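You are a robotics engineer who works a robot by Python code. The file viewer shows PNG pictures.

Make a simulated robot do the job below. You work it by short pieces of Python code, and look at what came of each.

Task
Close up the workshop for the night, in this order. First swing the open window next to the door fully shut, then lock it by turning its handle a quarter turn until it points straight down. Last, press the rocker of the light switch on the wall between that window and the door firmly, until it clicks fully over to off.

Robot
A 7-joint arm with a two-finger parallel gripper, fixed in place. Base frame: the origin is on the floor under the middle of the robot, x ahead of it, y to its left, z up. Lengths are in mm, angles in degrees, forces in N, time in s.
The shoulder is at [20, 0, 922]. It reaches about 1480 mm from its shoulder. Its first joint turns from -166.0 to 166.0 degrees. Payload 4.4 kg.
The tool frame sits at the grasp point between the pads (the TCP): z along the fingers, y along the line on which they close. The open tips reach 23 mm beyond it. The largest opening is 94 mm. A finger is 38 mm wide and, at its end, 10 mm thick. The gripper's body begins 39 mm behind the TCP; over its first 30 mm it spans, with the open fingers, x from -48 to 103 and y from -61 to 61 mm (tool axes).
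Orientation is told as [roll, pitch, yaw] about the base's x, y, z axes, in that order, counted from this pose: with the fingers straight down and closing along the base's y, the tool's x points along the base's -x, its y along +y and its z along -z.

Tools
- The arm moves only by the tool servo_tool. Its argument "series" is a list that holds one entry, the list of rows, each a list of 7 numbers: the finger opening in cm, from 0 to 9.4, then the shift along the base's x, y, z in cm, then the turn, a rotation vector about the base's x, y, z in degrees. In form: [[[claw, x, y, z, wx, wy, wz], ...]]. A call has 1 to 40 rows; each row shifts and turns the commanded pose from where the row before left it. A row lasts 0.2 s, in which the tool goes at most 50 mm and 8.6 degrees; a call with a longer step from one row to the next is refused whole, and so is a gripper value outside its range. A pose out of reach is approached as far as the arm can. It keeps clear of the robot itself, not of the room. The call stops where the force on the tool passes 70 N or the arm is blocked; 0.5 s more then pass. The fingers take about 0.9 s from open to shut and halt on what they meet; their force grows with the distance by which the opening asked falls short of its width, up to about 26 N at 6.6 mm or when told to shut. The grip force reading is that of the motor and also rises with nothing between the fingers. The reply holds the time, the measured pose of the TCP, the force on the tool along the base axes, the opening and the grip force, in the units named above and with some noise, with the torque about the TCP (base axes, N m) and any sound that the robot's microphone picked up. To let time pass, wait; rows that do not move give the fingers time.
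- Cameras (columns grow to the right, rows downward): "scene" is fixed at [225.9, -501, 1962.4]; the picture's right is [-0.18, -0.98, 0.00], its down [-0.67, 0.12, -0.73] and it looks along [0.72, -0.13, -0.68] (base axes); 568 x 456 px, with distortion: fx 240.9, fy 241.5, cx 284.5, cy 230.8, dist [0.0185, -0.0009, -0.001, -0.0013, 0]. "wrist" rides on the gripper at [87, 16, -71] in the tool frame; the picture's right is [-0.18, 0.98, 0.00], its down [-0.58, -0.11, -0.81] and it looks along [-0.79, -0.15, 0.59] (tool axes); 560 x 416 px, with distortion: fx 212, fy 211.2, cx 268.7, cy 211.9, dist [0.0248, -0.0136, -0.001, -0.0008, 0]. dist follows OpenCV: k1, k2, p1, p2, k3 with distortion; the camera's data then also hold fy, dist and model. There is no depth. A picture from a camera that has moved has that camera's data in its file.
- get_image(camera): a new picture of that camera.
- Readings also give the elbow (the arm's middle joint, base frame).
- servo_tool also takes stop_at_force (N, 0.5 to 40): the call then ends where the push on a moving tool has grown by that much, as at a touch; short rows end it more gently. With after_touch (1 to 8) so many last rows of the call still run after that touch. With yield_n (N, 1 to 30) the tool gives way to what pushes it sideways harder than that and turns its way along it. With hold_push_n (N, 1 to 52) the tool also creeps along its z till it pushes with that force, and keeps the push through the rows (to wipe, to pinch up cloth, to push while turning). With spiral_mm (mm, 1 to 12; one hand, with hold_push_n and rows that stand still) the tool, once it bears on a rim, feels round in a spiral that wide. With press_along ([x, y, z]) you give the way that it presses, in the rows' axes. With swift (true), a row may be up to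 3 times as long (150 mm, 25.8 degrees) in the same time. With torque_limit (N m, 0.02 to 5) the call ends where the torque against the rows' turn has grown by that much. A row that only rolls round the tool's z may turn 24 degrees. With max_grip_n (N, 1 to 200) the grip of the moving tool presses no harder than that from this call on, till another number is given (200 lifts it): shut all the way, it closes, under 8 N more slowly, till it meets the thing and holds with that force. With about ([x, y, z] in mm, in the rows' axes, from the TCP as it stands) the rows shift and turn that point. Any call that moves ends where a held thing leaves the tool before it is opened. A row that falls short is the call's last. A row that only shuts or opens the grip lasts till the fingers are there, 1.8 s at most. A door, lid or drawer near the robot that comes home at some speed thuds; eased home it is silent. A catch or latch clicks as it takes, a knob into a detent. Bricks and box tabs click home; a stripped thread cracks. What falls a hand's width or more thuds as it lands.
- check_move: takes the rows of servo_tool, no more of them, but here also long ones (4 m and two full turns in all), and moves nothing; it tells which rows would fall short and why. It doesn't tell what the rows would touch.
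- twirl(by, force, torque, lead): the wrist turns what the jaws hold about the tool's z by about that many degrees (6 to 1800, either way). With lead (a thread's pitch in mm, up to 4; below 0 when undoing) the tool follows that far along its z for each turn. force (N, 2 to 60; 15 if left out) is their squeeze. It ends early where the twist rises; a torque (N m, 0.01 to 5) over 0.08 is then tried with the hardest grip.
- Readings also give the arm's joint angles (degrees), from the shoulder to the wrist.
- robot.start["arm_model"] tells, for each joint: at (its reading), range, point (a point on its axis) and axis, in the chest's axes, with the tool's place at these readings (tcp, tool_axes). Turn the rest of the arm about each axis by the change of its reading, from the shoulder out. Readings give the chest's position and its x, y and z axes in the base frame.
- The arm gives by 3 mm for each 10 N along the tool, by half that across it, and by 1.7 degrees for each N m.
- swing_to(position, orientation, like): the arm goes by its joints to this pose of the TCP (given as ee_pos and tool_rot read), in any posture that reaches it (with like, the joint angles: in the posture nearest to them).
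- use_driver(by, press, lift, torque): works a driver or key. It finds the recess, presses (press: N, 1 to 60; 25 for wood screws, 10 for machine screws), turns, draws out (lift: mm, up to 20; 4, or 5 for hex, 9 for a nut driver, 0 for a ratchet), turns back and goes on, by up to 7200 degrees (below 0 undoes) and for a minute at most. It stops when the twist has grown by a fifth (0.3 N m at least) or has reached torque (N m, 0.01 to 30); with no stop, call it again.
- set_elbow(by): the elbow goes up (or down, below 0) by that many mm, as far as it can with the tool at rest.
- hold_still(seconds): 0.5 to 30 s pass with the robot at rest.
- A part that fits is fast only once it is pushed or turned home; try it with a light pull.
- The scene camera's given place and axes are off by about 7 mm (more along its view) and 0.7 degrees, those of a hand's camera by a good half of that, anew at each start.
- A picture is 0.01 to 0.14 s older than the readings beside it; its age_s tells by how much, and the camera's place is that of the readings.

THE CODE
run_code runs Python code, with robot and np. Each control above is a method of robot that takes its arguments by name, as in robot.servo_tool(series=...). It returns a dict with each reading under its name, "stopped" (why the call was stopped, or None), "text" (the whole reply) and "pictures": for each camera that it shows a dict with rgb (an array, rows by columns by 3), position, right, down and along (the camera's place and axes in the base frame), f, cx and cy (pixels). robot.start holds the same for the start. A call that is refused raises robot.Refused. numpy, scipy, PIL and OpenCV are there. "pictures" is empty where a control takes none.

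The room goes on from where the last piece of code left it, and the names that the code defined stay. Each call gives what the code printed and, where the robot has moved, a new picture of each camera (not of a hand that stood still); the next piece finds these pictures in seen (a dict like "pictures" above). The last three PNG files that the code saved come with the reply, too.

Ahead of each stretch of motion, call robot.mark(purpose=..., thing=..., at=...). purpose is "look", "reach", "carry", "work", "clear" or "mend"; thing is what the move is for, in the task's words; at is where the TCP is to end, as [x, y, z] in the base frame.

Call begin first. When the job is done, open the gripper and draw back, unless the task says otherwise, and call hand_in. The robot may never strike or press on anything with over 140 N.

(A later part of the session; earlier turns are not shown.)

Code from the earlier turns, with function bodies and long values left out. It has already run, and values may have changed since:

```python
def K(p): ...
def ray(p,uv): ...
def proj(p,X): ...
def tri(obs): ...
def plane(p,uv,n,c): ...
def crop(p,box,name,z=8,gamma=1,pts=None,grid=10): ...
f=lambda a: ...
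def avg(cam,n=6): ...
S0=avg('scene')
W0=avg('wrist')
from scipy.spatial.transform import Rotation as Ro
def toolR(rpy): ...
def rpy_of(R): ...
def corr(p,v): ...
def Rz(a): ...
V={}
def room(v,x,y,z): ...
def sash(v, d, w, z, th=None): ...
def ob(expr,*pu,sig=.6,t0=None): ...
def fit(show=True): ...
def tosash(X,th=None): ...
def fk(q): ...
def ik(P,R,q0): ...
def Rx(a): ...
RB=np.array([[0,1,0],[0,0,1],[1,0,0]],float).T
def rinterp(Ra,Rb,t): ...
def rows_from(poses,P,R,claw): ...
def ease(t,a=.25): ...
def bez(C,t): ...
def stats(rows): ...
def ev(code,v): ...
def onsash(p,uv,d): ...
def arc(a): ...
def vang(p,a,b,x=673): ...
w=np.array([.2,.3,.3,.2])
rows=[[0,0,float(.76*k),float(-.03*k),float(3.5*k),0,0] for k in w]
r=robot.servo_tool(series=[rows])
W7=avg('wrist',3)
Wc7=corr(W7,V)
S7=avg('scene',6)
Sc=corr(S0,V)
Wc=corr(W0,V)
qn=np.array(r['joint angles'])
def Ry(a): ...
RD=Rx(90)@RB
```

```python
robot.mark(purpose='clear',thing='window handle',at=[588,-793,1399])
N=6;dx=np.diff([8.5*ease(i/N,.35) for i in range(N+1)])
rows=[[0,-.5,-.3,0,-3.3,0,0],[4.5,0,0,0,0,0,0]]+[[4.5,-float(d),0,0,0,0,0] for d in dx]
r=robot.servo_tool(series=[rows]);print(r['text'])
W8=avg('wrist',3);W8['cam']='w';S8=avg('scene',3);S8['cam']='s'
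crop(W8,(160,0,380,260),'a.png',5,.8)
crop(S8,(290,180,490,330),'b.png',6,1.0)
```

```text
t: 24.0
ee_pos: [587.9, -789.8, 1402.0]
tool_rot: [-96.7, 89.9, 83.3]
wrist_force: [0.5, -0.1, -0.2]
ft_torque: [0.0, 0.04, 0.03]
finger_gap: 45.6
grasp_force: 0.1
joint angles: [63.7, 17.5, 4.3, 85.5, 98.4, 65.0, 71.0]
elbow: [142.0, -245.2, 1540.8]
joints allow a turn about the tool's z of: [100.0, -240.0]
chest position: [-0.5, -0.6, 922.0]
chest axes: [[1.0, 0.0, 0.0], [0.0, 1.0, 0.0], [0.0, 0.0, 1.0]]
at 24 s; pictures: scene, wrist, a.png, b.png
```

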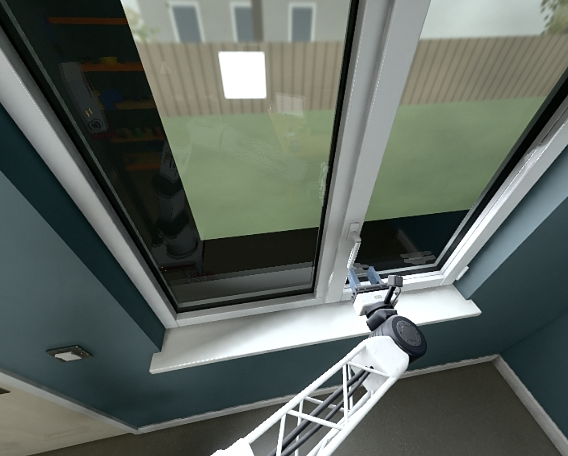

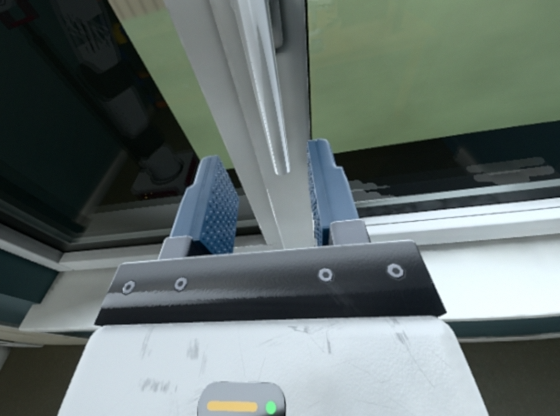

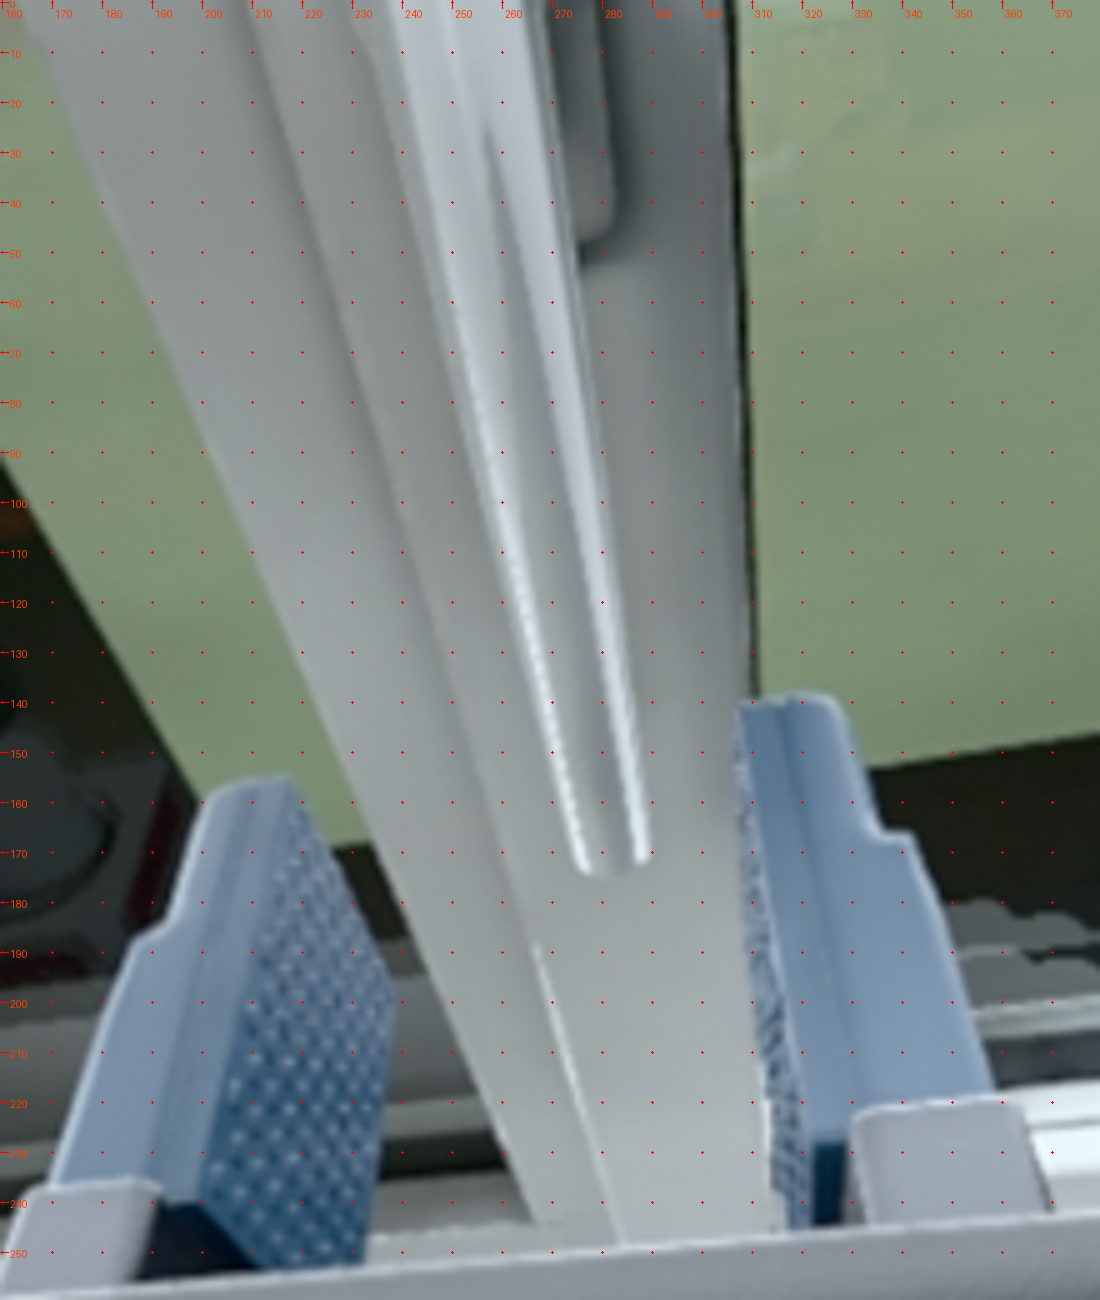

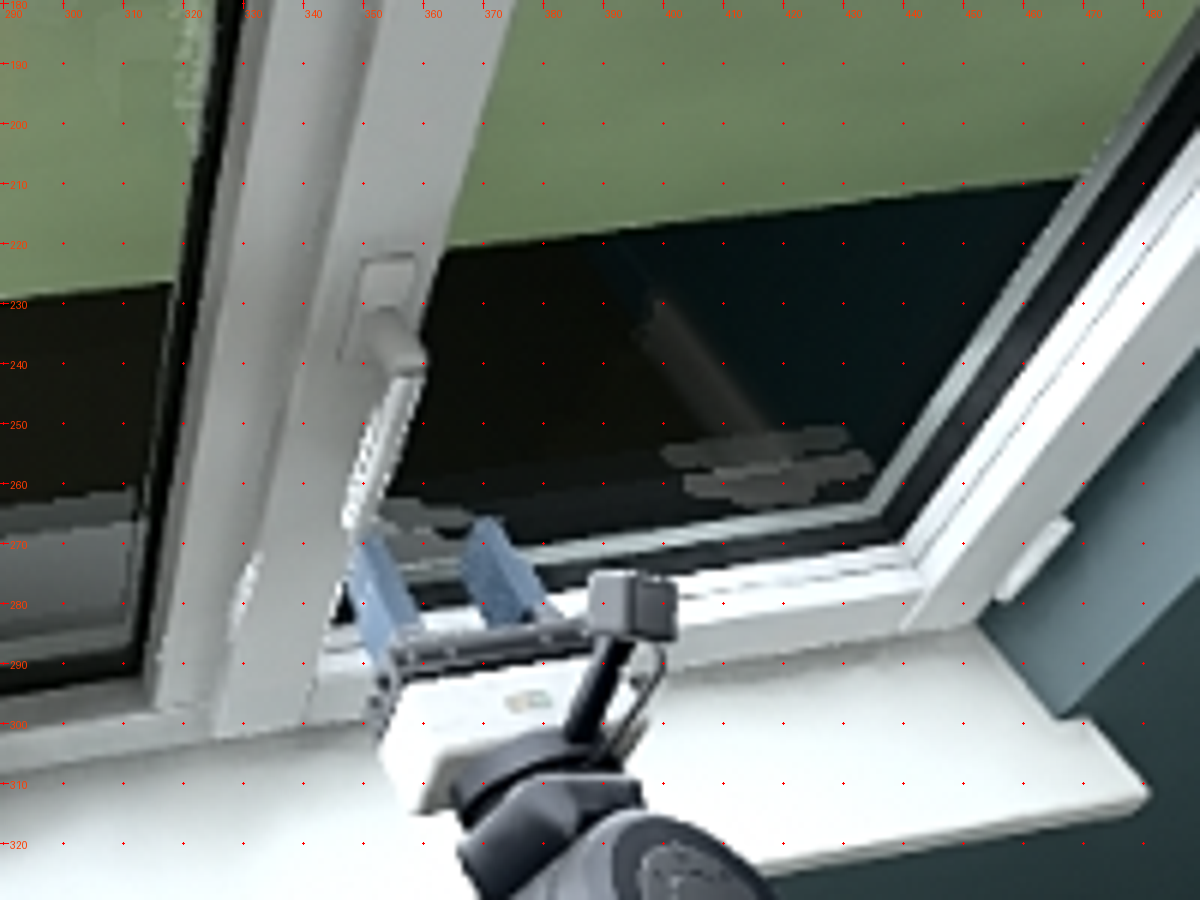

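```python
Wc8=corr(W8,V)
print(vang(Wc8,(269.5,5),(289.7,170)),vang(Wc8,(234,15),(274.5,172)),vang(Wc8,(305,5),(309.5,135),716))
PC=np.array(r['ee_pos'])+[.5,.5,0];RC=toolR(r['tool_rot']);qn=np.array(r['joint angles'])
RS=Rz(25)@Ry(18)@RD
tipc=np.array([17,7,23.])
print('tip corner offset',RS@tipc)
P2=np.array([634,101,1158])-RS@tipc+np.array([-60,-10,0])
print(P2)
N=28;poses=[];q=qn
for i in range(1,N+1):
    t=ease(i/N,.25);p=bez([PC,(530,-330,1290),P2],t);R=rinterp(RC,RS,t);poses.append((p,R))
    q,e=ik(p,R,q)
    if i%4==0:print(p.round(0),q.round(0),round(e,1),fk(q)[2][2].round(0),fk(q)[2][3].round(0))
rows=rows_from(poses,PC,RC,[4.5]*6+[0]*(N-6));stats(rows)
print(robot.check_move(series=[rows])['text'])
```

```text
(1.25, array([ 673. , -801.8, 1461.3]), array([ 673. , -799.2, 1344.8])) (-1.06, array([ 673. , -782.2, 1461. ]), array([ 673. , -784.4, 1345. ])) (0.46, array([ 716. , -823.6, 1449.6]), array([ 716. , -822.8, 1349.9]))
tip corner offset [27.54427279  5.12045991  9.06056991]
[ 546.45572721   85.87954009 1148.93943009]
[ 582. -739. 1390.] [63. 13.  5. 91. 98. 65. 69.] 0.0 [  56.  -69. 1251.] [ 127. -207. 1555.]
[ 567. -594. 1353.] [ 59.   3.   8. 104.  98.  65.  64.] 0.0 [  29.  -14. 1260.] [  86. -109. 1582.]
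[ 553. -425. 1307.] [ 52.  -8.  10. 117.  98.  62.  60.] 0.0 [  -9.   37. 1257.] [  28.  -10. 1593.]
[ 545. -258. 1258.] [ 40. -17.  11. 128. 100.  55.  57.] 0.0 [ -56.   64. 1245.] [ -44.   54. 1586.]
[ 543.  -94. 1208.] [ 23. -23.  13. 136. 108.  43.  52.] 0.0 [-103.   52. 1232.] [-114.   56. 1574.]
[ 545.   40. 1164.] [  4. -26.  17. 137. 124.  33.  42.] 0.0 [-126.   11. 1227.] [-126.   11. 1568.]
[ 546.   86. 1149.] [ -2. -26.  20. 136. 132.  29.  37.] 0.0 [-127.   -6. 1226.] [-115.   -5. 1567.]
28 rows max step 4.46 1.46
would fall short: row 15, 16, 17, 18, 19, 20, 21, 22, 23, 24, 25, 26, 27 (row 15: the arm would meet the robot's body; short by 22.0 mm and 1.0 degrees; another posture of the arm reaches the last pose)
at 24 s; pictures: scene, wrist
```

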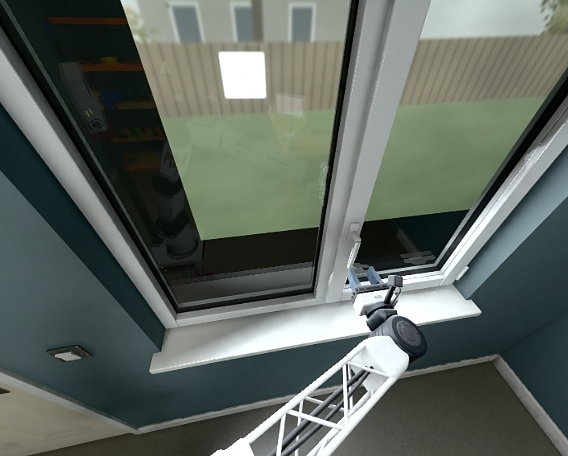

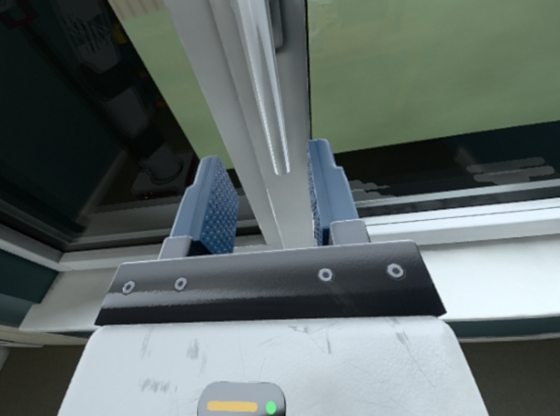

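```python
def plan(C,RS,N=28,rp=1):
    poses=[]
    for i in range(1,N+1):
        t=ease(i/N,.25);poses.append((bez([PC]+C,t),rinterp(RC,RS,1-(1-t)**rp)))
    return poses,rows_from(poses,PC,RC,[4.5]*6+[0]*(N-6))
for yaw,ph in [(25,18),(30,20),(35,15),(35,25),(45,20)]:
    RS=Rz(yaw)@Ry(ph)@RD
    for back,mid,rp in [(60,(590,-330,1290),2),(45,(590,-330,1290),2),(45,(590,-250,1420),1),(45,(590,-330,1200),2)]:
        P2=np.array([634,101,1158])-RS@tipc+np.array([-back,-10,0])
        poses,rows=plan([mid,P2],RS,rp=rp)
        print(yaw,ph,back,mid,robot.check_move(series=[rows])['text'])
```

```text
25 18 60 (590, -330, 1290) every row is in reach
25 18 45 (590, -330, 1290) every row is in reach
25 18 45 (590, -250, 1420) would fall short: row 14, 15, 16, 17, 18, 19, 20, 21, 22, 23 (row 14: the arm would meet the robot's body; short by 18.0 mm and 1.0 degrees; another posture of the arm reaches the last pose)
25 18 45 (590, -330, 1200) every row is in reach
30 20 60 (590, -330, 1290) every row is in reach
30 20 45 (590, -330, 1290) every row is in reach
30 20 45 (590, -250, 1420) would fall short: row 15, 16, 17, 18, 19, 20, 21, 22, 23 (row 15: the arm would meet the robot's body; short by 44.0 mm and 2.0 degrees; another posture of the arm reaches the last pose)
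30 20 45 (590, -330, 1200) every row is in reach
35 15 60 (590, -330, 1290) every row is in reach
35 15 45 (590, -330, 1290) every row is in reach
35 15 45 (590, -250, 1420) every row is in reach
35 15 45 (590, -330, 1200) every row is in reach
35 25 60 (590, -330, 1290) every row is in reach
35 25 45 (590, -330, 1290) every row is in reach
35 25 45 (590, -250, 1420) every row is in reach
35 25 45 (590, -330, 1200) every row is in reach
45 20 60 (590, -330, 1290) every row is in reach
45 20 45 (590, -330, 1290) every row is in reach
45 20 45 (590, -250, 1420) every row is in reach
45 20 45 (590, -330, 1200) every row is in reach
at 24 s; pictures: scene, wrist
```

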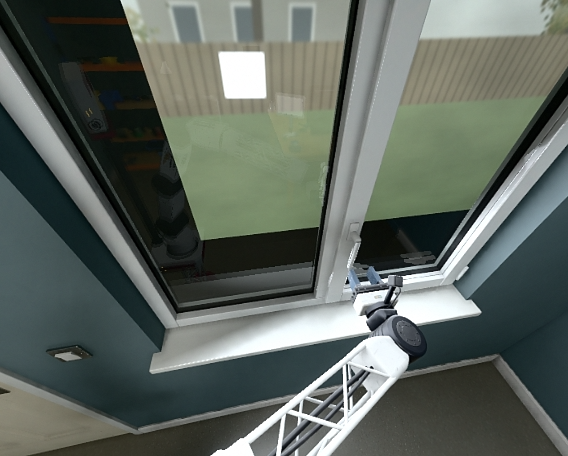

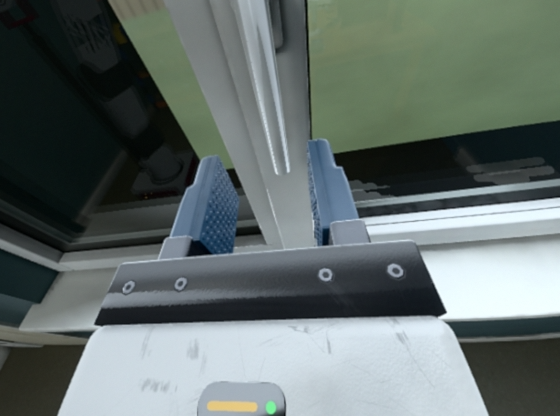

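```python
RS=Rz(25)@Ry(18)@RD
P2=np.array([634,101,1158])-RS@tipc+np.array([-50,-8,0])
poses,rows=plan([(590,-330,1260),P2],RS,rp=2);stats(rows)
ck=robot.check_move(series=[rows+[[0,3,.4,0,0,0,0]]*2])['text'];print(ck)
if ck.startswith('every'):
    robot.mark(purpose='reach',thing='rocker of the light switch',at=[float(x) for x in P2])
    r=robot.servo_tool(series=[rows]);print(r['text'])
    PC,RC=poses[-1];print(PC)
    W9=avg('wrist',4);W9['cam']='w';S9=avg('scene',4);S9['cam']='s'
    crop(W9,(160,30,420,260),'a.png',5,.8)
    crop(S9,(20,320,180,440),'b.png',8,.8)
```

```text
28 rows max step 4.49 2.37
every row is in reach
t: 29.9
ee_pos: [557.6, 86.9, 1147.5]
tool_rot: [-0.3, 71.9, -155.4]
wrist_force: [-0.2, -0.2, 1.1]
ft_torque: [0.0, 0.01, 0.03]
finger_gap: 0.1
grasp_force: 20.9
joint angles: [-2.4, -27.1, 23.5, 133.4, 131.6, 29.1, 37.3]
elbow: [-107.4, -5.0, 1564.8]
joints allow a turn about the tool's z of: [140.0, -270.0]
chest position: [-0.5, -0.6, 922.0]
chest axes: [[1.0, 0.0, 0.0], [0.0, 1.0, 0.0], [0.0, 0.0, 1.0]]
[ 556.45572721   87.87954009 1148.93943009]
at 30 s; pictures: scene, wrist, a.png, b.png
```

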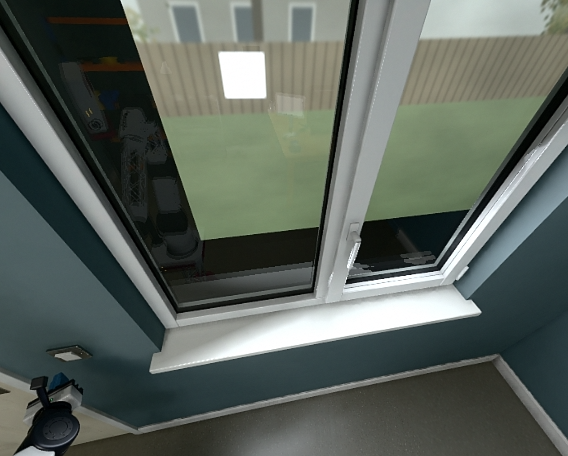

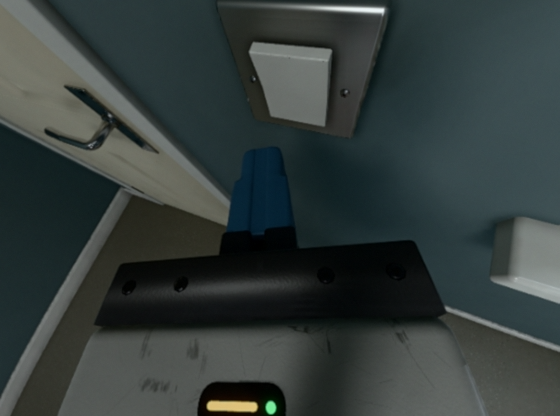

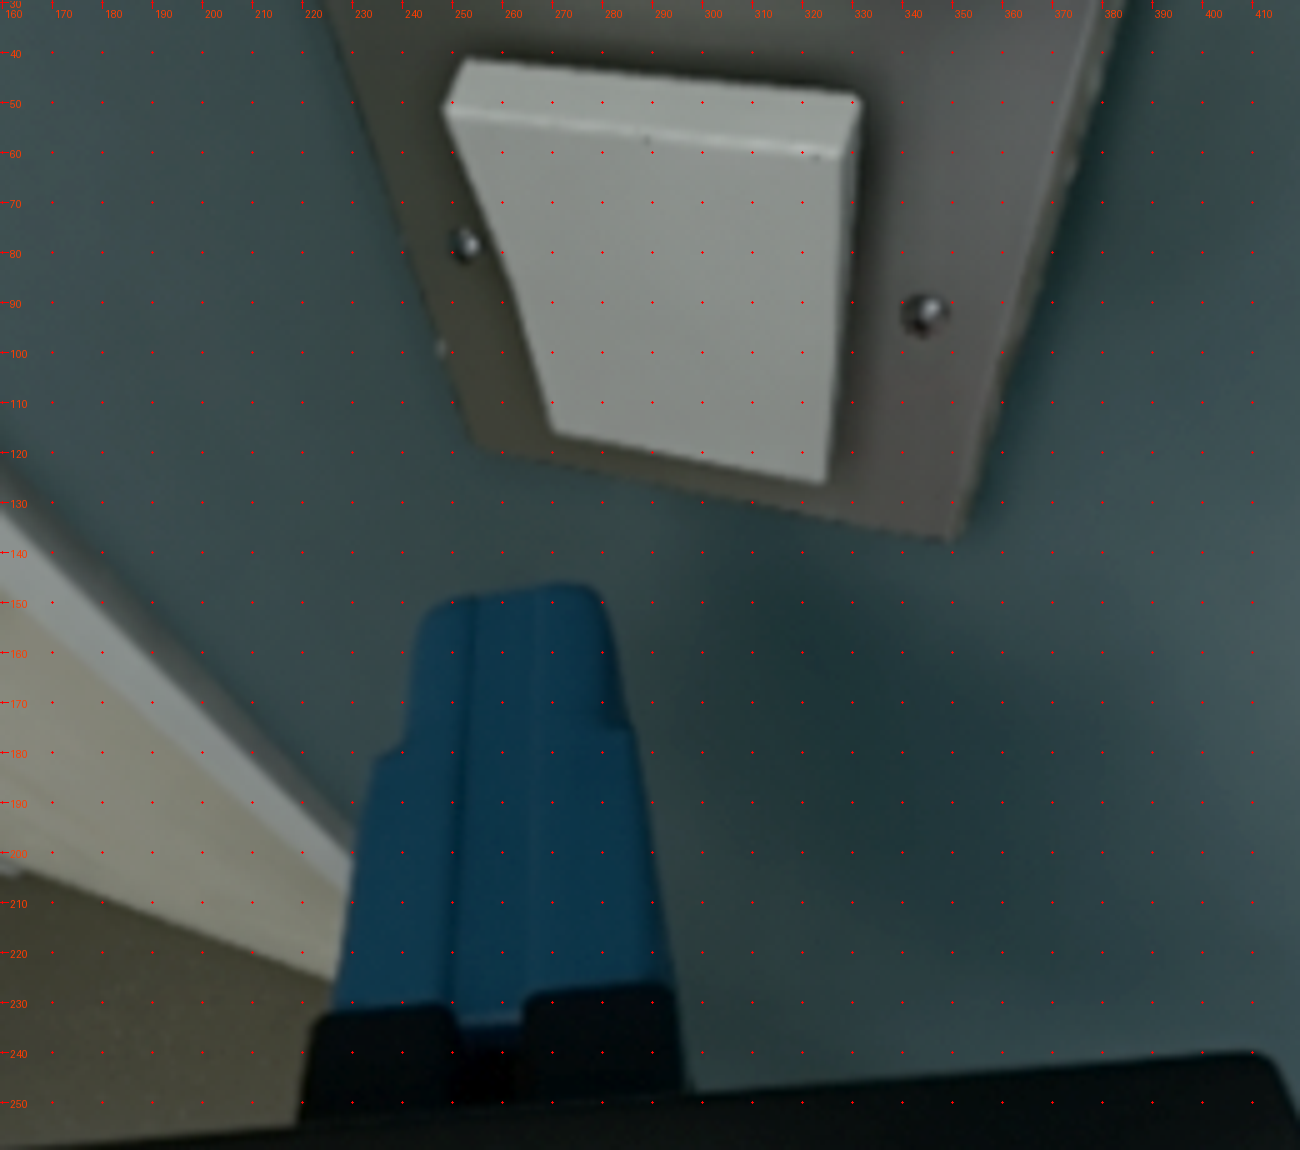

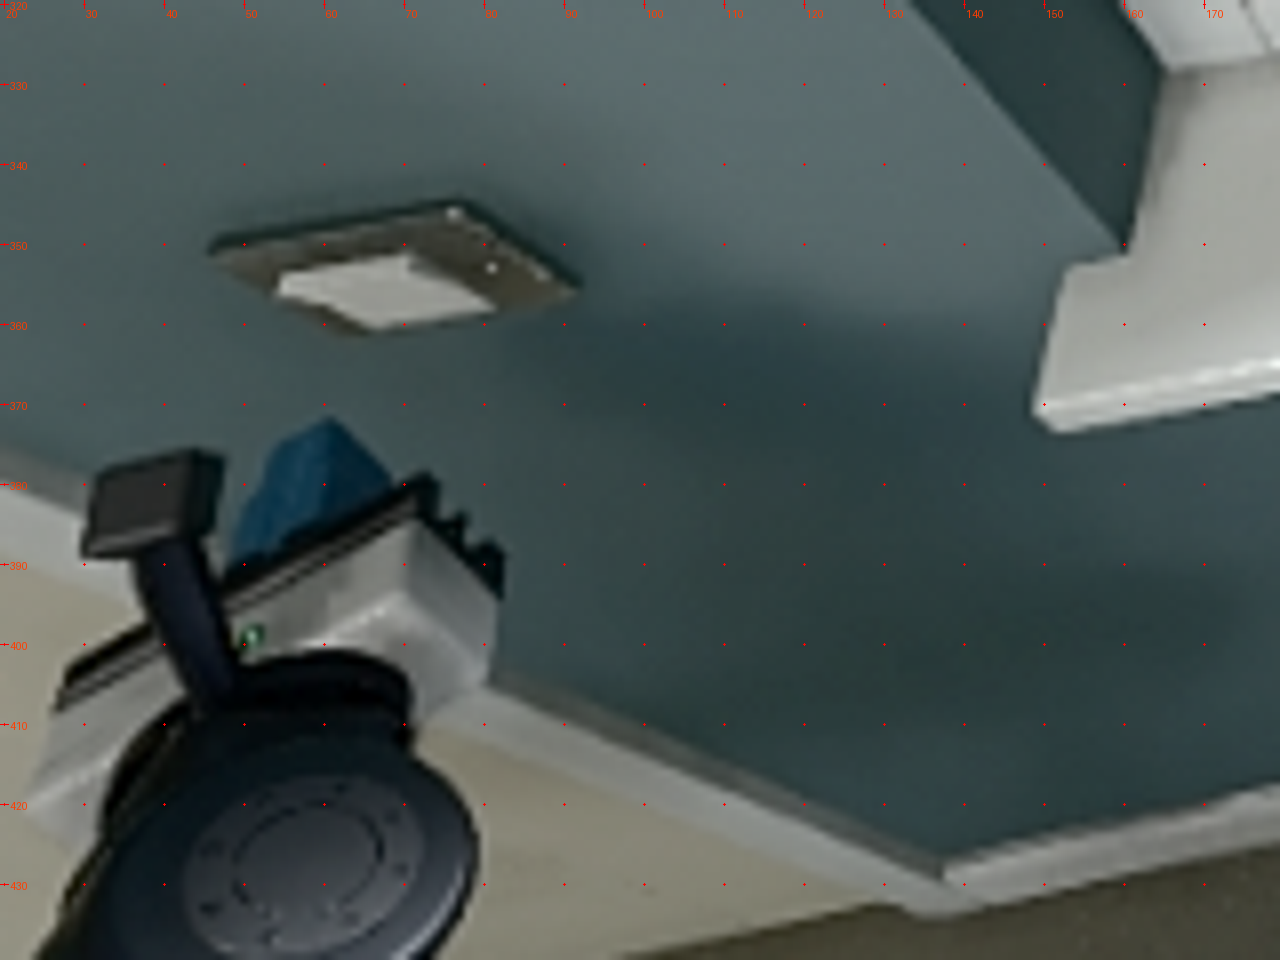

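```python
Wc9=corr(W9,V)
for n_,a,b,c in [('top L front',(248.3,51),(54,356.3),(472.5,74.5)),('top R front',(327.5,60.5),(70.3,353.6),(453.5,77.7)),('top R back',(332,48.5),(70.7,351),(452.5,81)),('bot L',(270,116),(66.5,361),(460,68.3)),('bot R',(324.7,126.3),(81.7,358.2),(442.3,71.6)),('plate BR',(351,138.5),(91.5,356.5),(432,73.8)),('plate BL',(254,118.5),(62,361.8),(464,67.3)),('plate TR',(386,10),(76.3,346.2),(446,86.5))]:
    print(n_,tri([(Wc9,a),(Sc,b),(Wc,c)]), tri([(W9,a),(S0,b),(W0,c)])[0])
print('tip',tri([(Wc9,(277,146.5)),(Sc,(60.7,371.8))]),np.array(r['ee_pos'])+toolR(r['tool_rot'])@np.array([18,8,23]))
```

```text
top L front (array([ 630.6,  123.2, 1168.8]), [array([-1.3, -0.9]), array([ 0., -0.]), array([-0.3, -0. ])]) [ 628.3  127.2 1175.3]
top R front (array([ 630.2,   79.1, 1168.6]), [array([-0.4, -1. ]), array([ 0.3, -0. ]), array([ 0.2, -0.1])]) [ 624.6   80.4 1179.4]
top R back (array([ 637.5,   79.6, 1169.8]), [array([-1.2, -2.8]), array([ 0.6, -0.1]), array([ 0.3, -0.3])]) [ 632.2   81.2 1180.1]
bot L (array([ 635.9,  122.2, 1114.4]), [array([-0., -0.]), array([-0.1, -0.1]), array([-0.1, -0.1])]) [ 626.3  118.1 1133.1]
bot R (array([ 636.2,   78.4, 1114.2]), [array([ 0.1, -0.1]), array([ 0.2, -0.1]), array([ 0.3, -0.1])]) [ 627.6   77.1 1131.1]
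plate BR (array([ 642.1,   58.9, 1101.1]), [array([ 0. , -2.3]), array([0.2, 0. ]), array([ 0. , -0.6])]) [ 633.8   58.6 1117.7]
plate BL (array([ 641.6,  142.6, 1101.2]), [array([-0.4, -0.9]), array([ 0.6, -0. ]), array([ 0.4, -0.2])]) [ 631.3  137.1 1121.5]
plate TR (array([ 642.5,   59.8, 1183.3]), [array([-0.9, -2.7]), array([0.5, 0.1]), array([ 0.2, -0.1])]) [ 637.6   62.2 1192.6]
tip (array([ 584. ,   89.2, 1160. ]), [array([-0.2, -1.3]), array([0.1, 0.2])]) [ 585.87820015   91.18074551 1157.45080971]
at 30 s; pictures: none, as the robot has not moved
```

```python
rows=[[0,.5,.115,.02,0,0,0]]*7+[[0,.4,0,0,0,0,0],[0,.3,0,0,0,0,0]]+[[0,.2,0,0,0,0,0]]*11
robot.mark(purpose='work',thing='rocker of the light switch (press to off)',at=[609,95,1149])
r=robot.servo_tool(series=[rows],stop_at_force=14);print(r['text'])
W10=avg('wrist',4);W10['cam']='w';S10=avg('scene',4);S10['cam']='s'
crop(W10,(160,30,420,260),'a.png',5,.6)
crop(S10,(20,320,180,440),'b.png',8,.6)
```

```text
t: 34.0
ee_pos: [606.1, 93.8, 1148.5]
tool_rot: [-0.1, 72.0, -155.2]
wrist_force: [-5.3, 0.8, -0.2]
ft_torque: [-0.02, -0.06, 0.06]
finger_gap: 0.1
grasp_force: 20.1
joint angles: [-3.0, -23.1, 24.8, 128.5, 133.2, 29.2, 35.8]
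elbow: [-53.5, -4.7, 1569.0]
joints allow a turn about the tool's z of: [140.0, -270.0]
chest position: [-0.5, -0.6, 922.0]
chest axes: [[1.0, 0.0, 0.0], [0.0, 1.0, 0.0], [0.0, 0.0, 1.0]]
heard: click
stopped in row 18: the force on the tool changed by as much as was asked; the commanded pose now lies on the row's line, as far along as the tool got
at 34 s; pictures: scene, wrist, a.png, b.png
```

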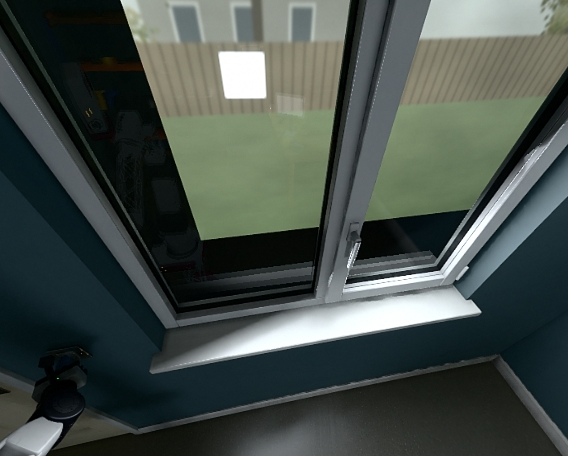

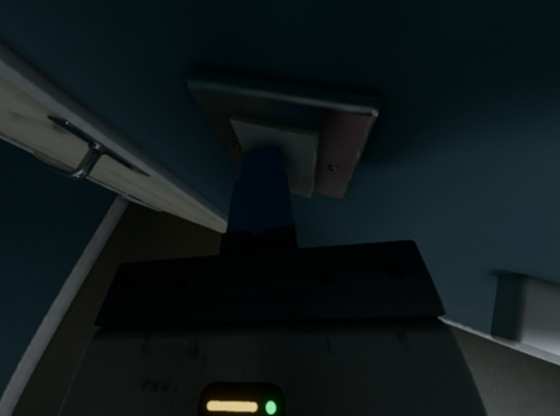

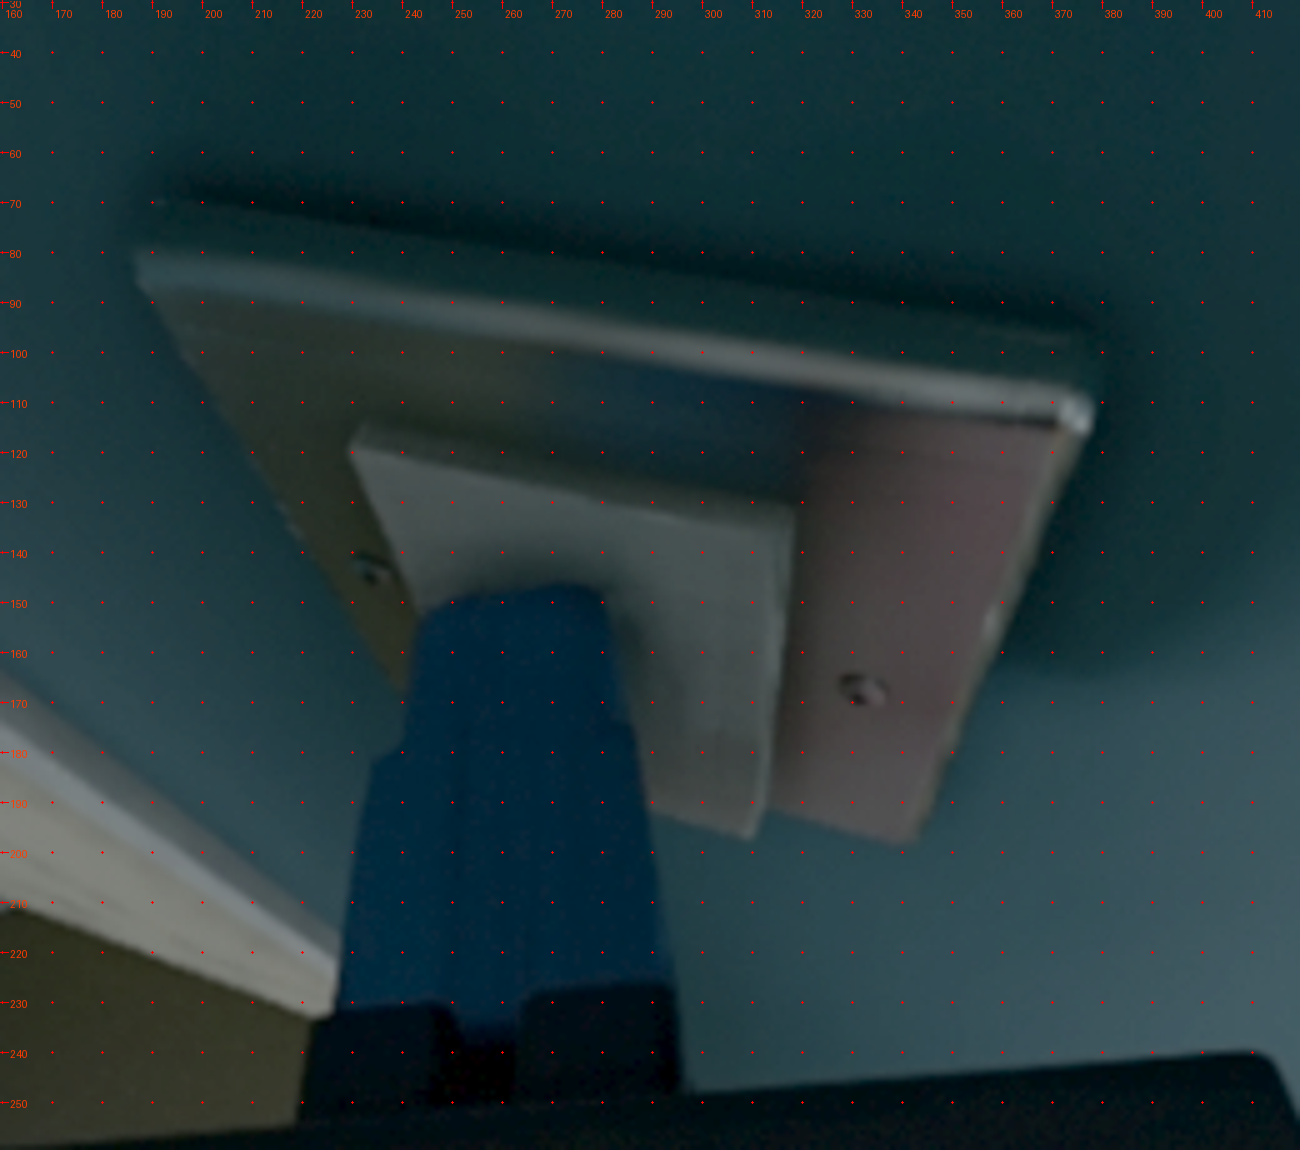

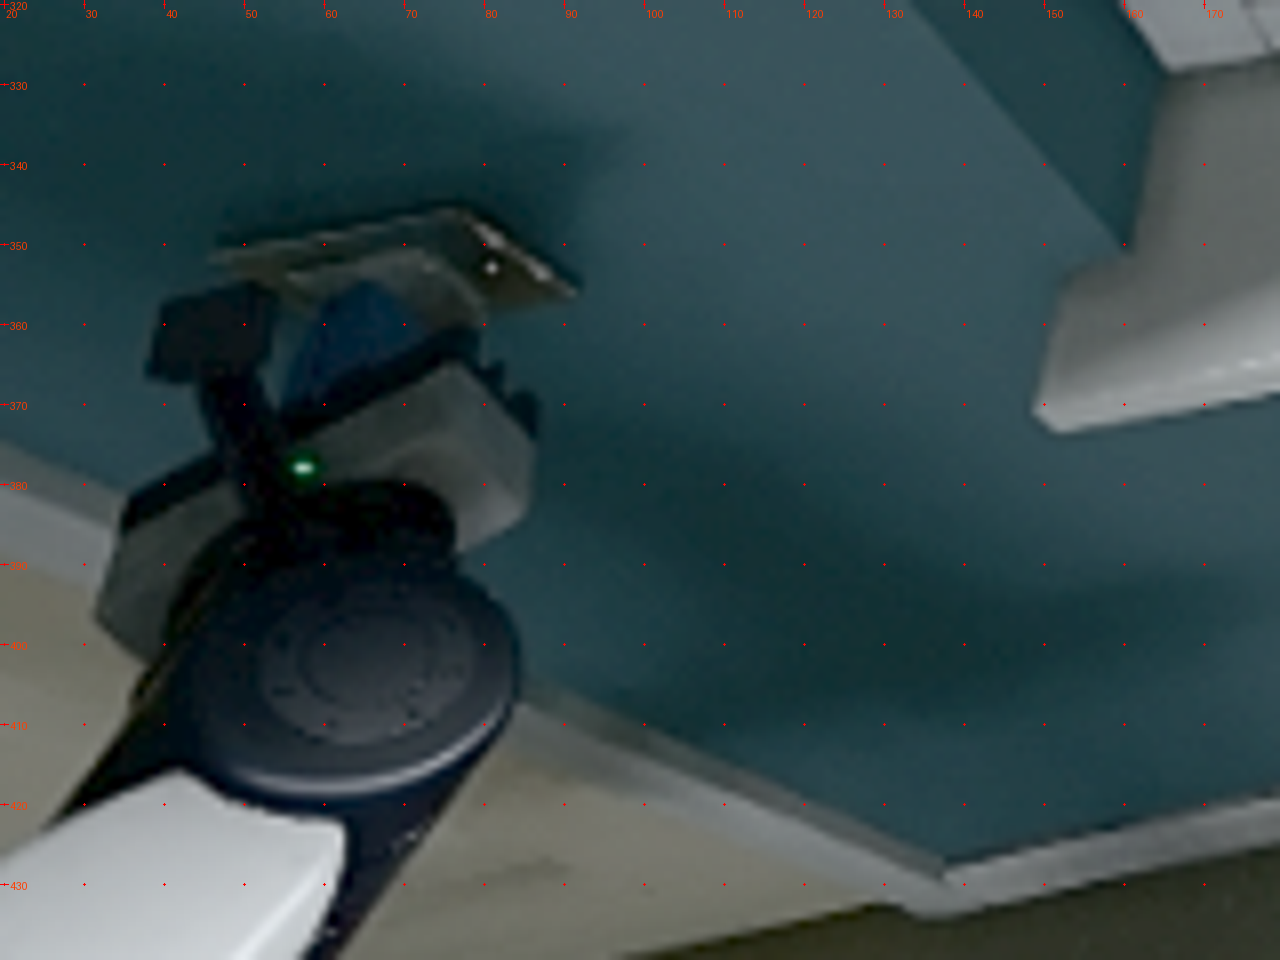

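```python
N=9;fr=np.diff([ease(i/N,.3) for i in range(N+1)])
for D in [(-11,0,0),(-11,2,-2),(-10,3,-3),(-9,0,0),(-7,0,0)]:
    rows=[[0 if i<3 else 9.4]+[float(k*d) for d in D]+[0,0,0] for i,k in enumerate(fr)]
    ck=robot.check_move(series=[rows])['text'];print(D,ck)
    if ck.startswith('every'):
        robot.mark(purpose='clear',thing='light switch',at=[float(a+10*d) for a,d in zip(r['ee_pos'],D)])
        r=robot.servo_tool(series=[rows]);print(r['text']);break
W11=avg('wrist',6);W11['cam']='w';S11=avg('scene',6);S11['cam']='s'
Wc11=corr(W11,V)
crop(W11,(230,0,400,130),'a.png',7,.55,pts=proj(Wc11,[[636,123,1168.7],[636,79,1168.7],[630.4,122.5,1114.3],[630.4,78.5,1114.3]]))
crop(S11,(35,335,105,372),'b.png',18,.6,grid=5)
crop(S11,(290,180,490,330),'c.png',6,.8)
```

```text
(-11, 0, 0) every row is in reach
t: 36.3
ee_pos: [498.6, 93.2, 1148.6]
tool_rot: [-0.2, 72.1, -154.9]
wrist_force: [-1.1, -0.3, 0.3]
ft_torque: [0.02, 0.0, -0.01]
finger_gap: 93.9
grasp_force: 0.0
joint angles: [-3.8, -35.3, 26.1, 136.1, 129.6, 26.7, 40.4]
elbow: [-182.2, -11.8, 1542.3]
joints allow a turn about the tool's z of: [130.0, -270.0]
chest position: [-0.5, -0.6, 922.0]
chest axes: [[1.0, 0.0, 0.0], [0.0, 1.0, 0.0], [0.0, 0.0, 1.0]]
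at 36 s; pictures: scene, wrist, a.png, b.png, c.png
```

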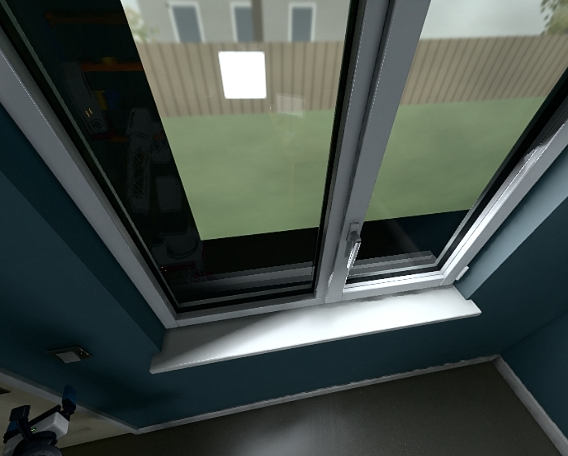

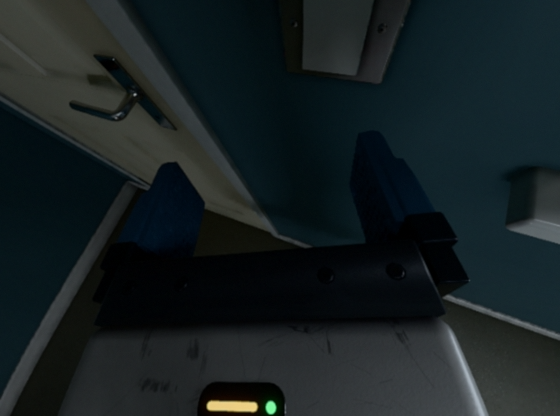

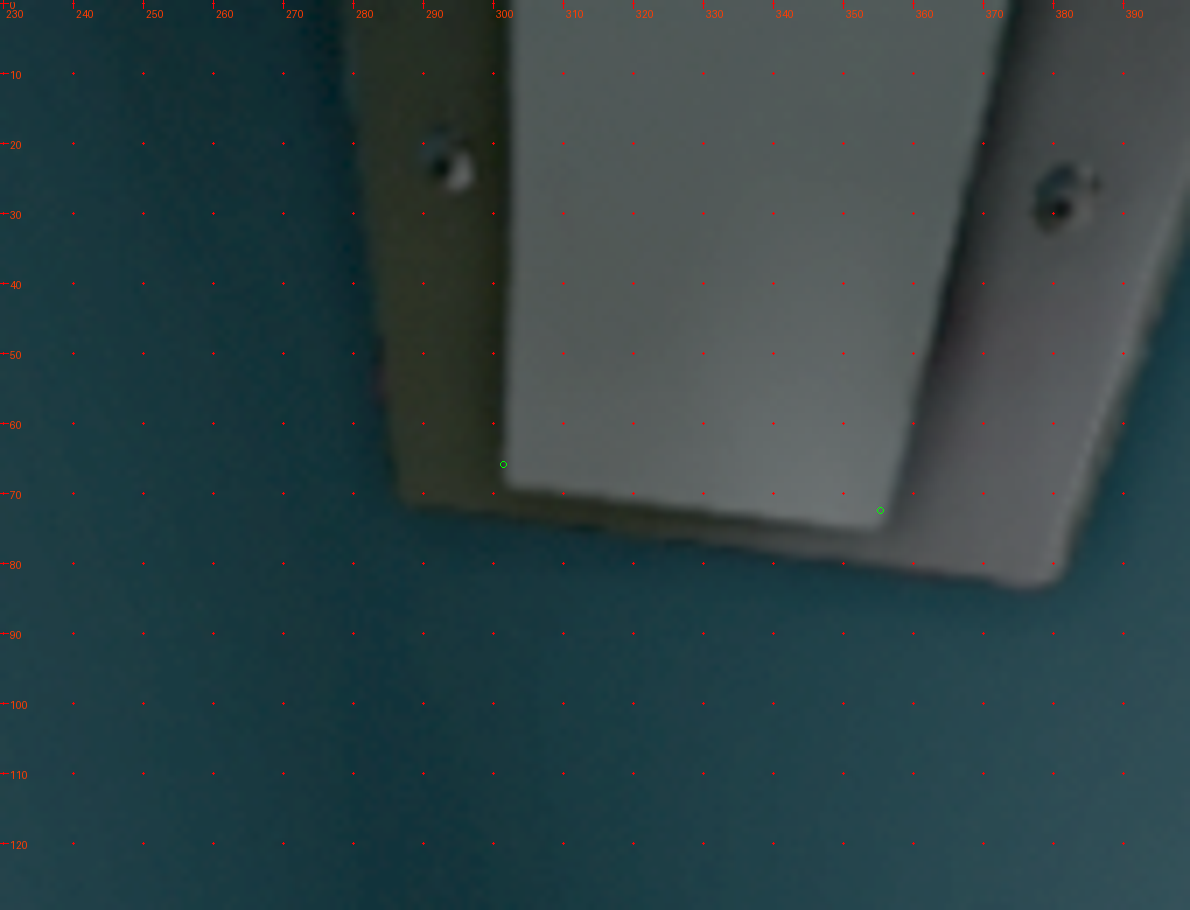

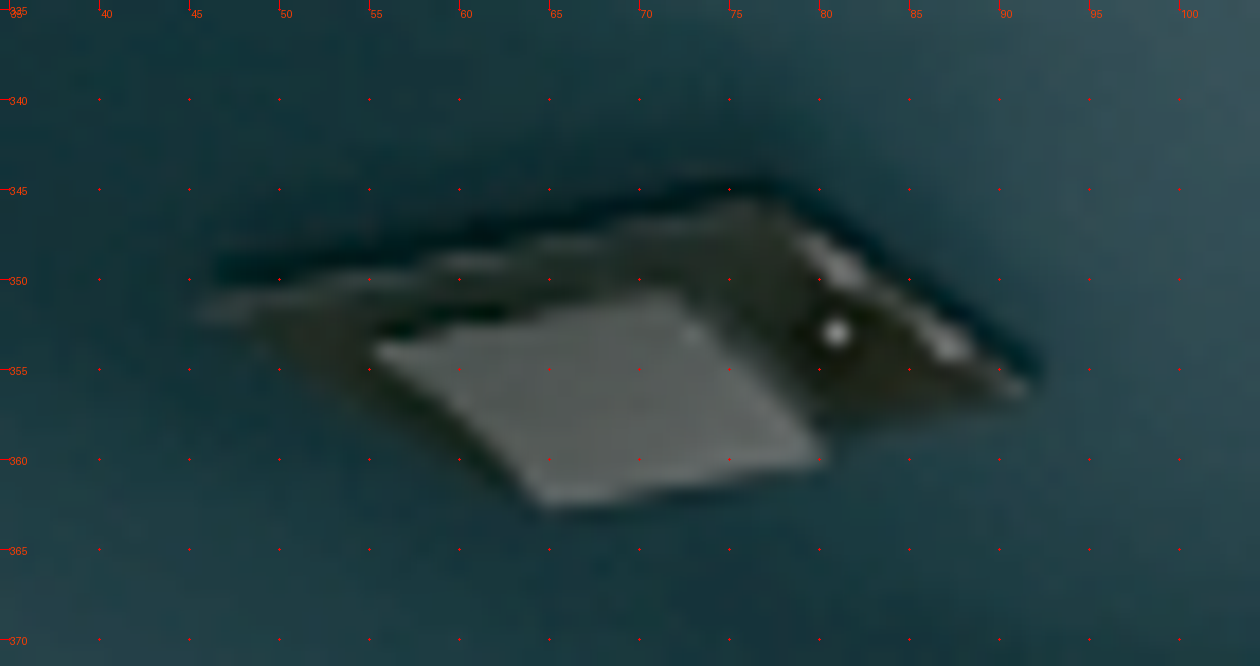

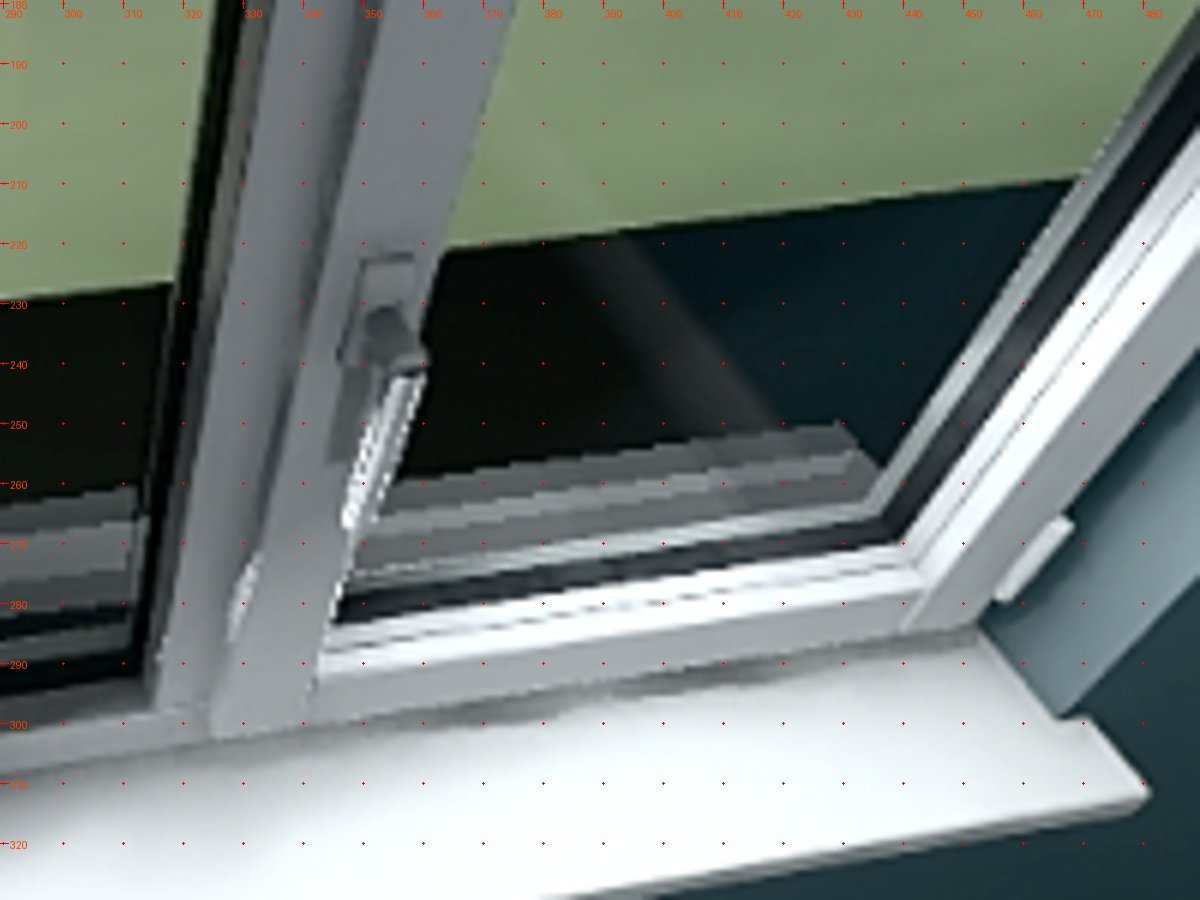

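Request:
hand_in()

```text
Handed in.
```

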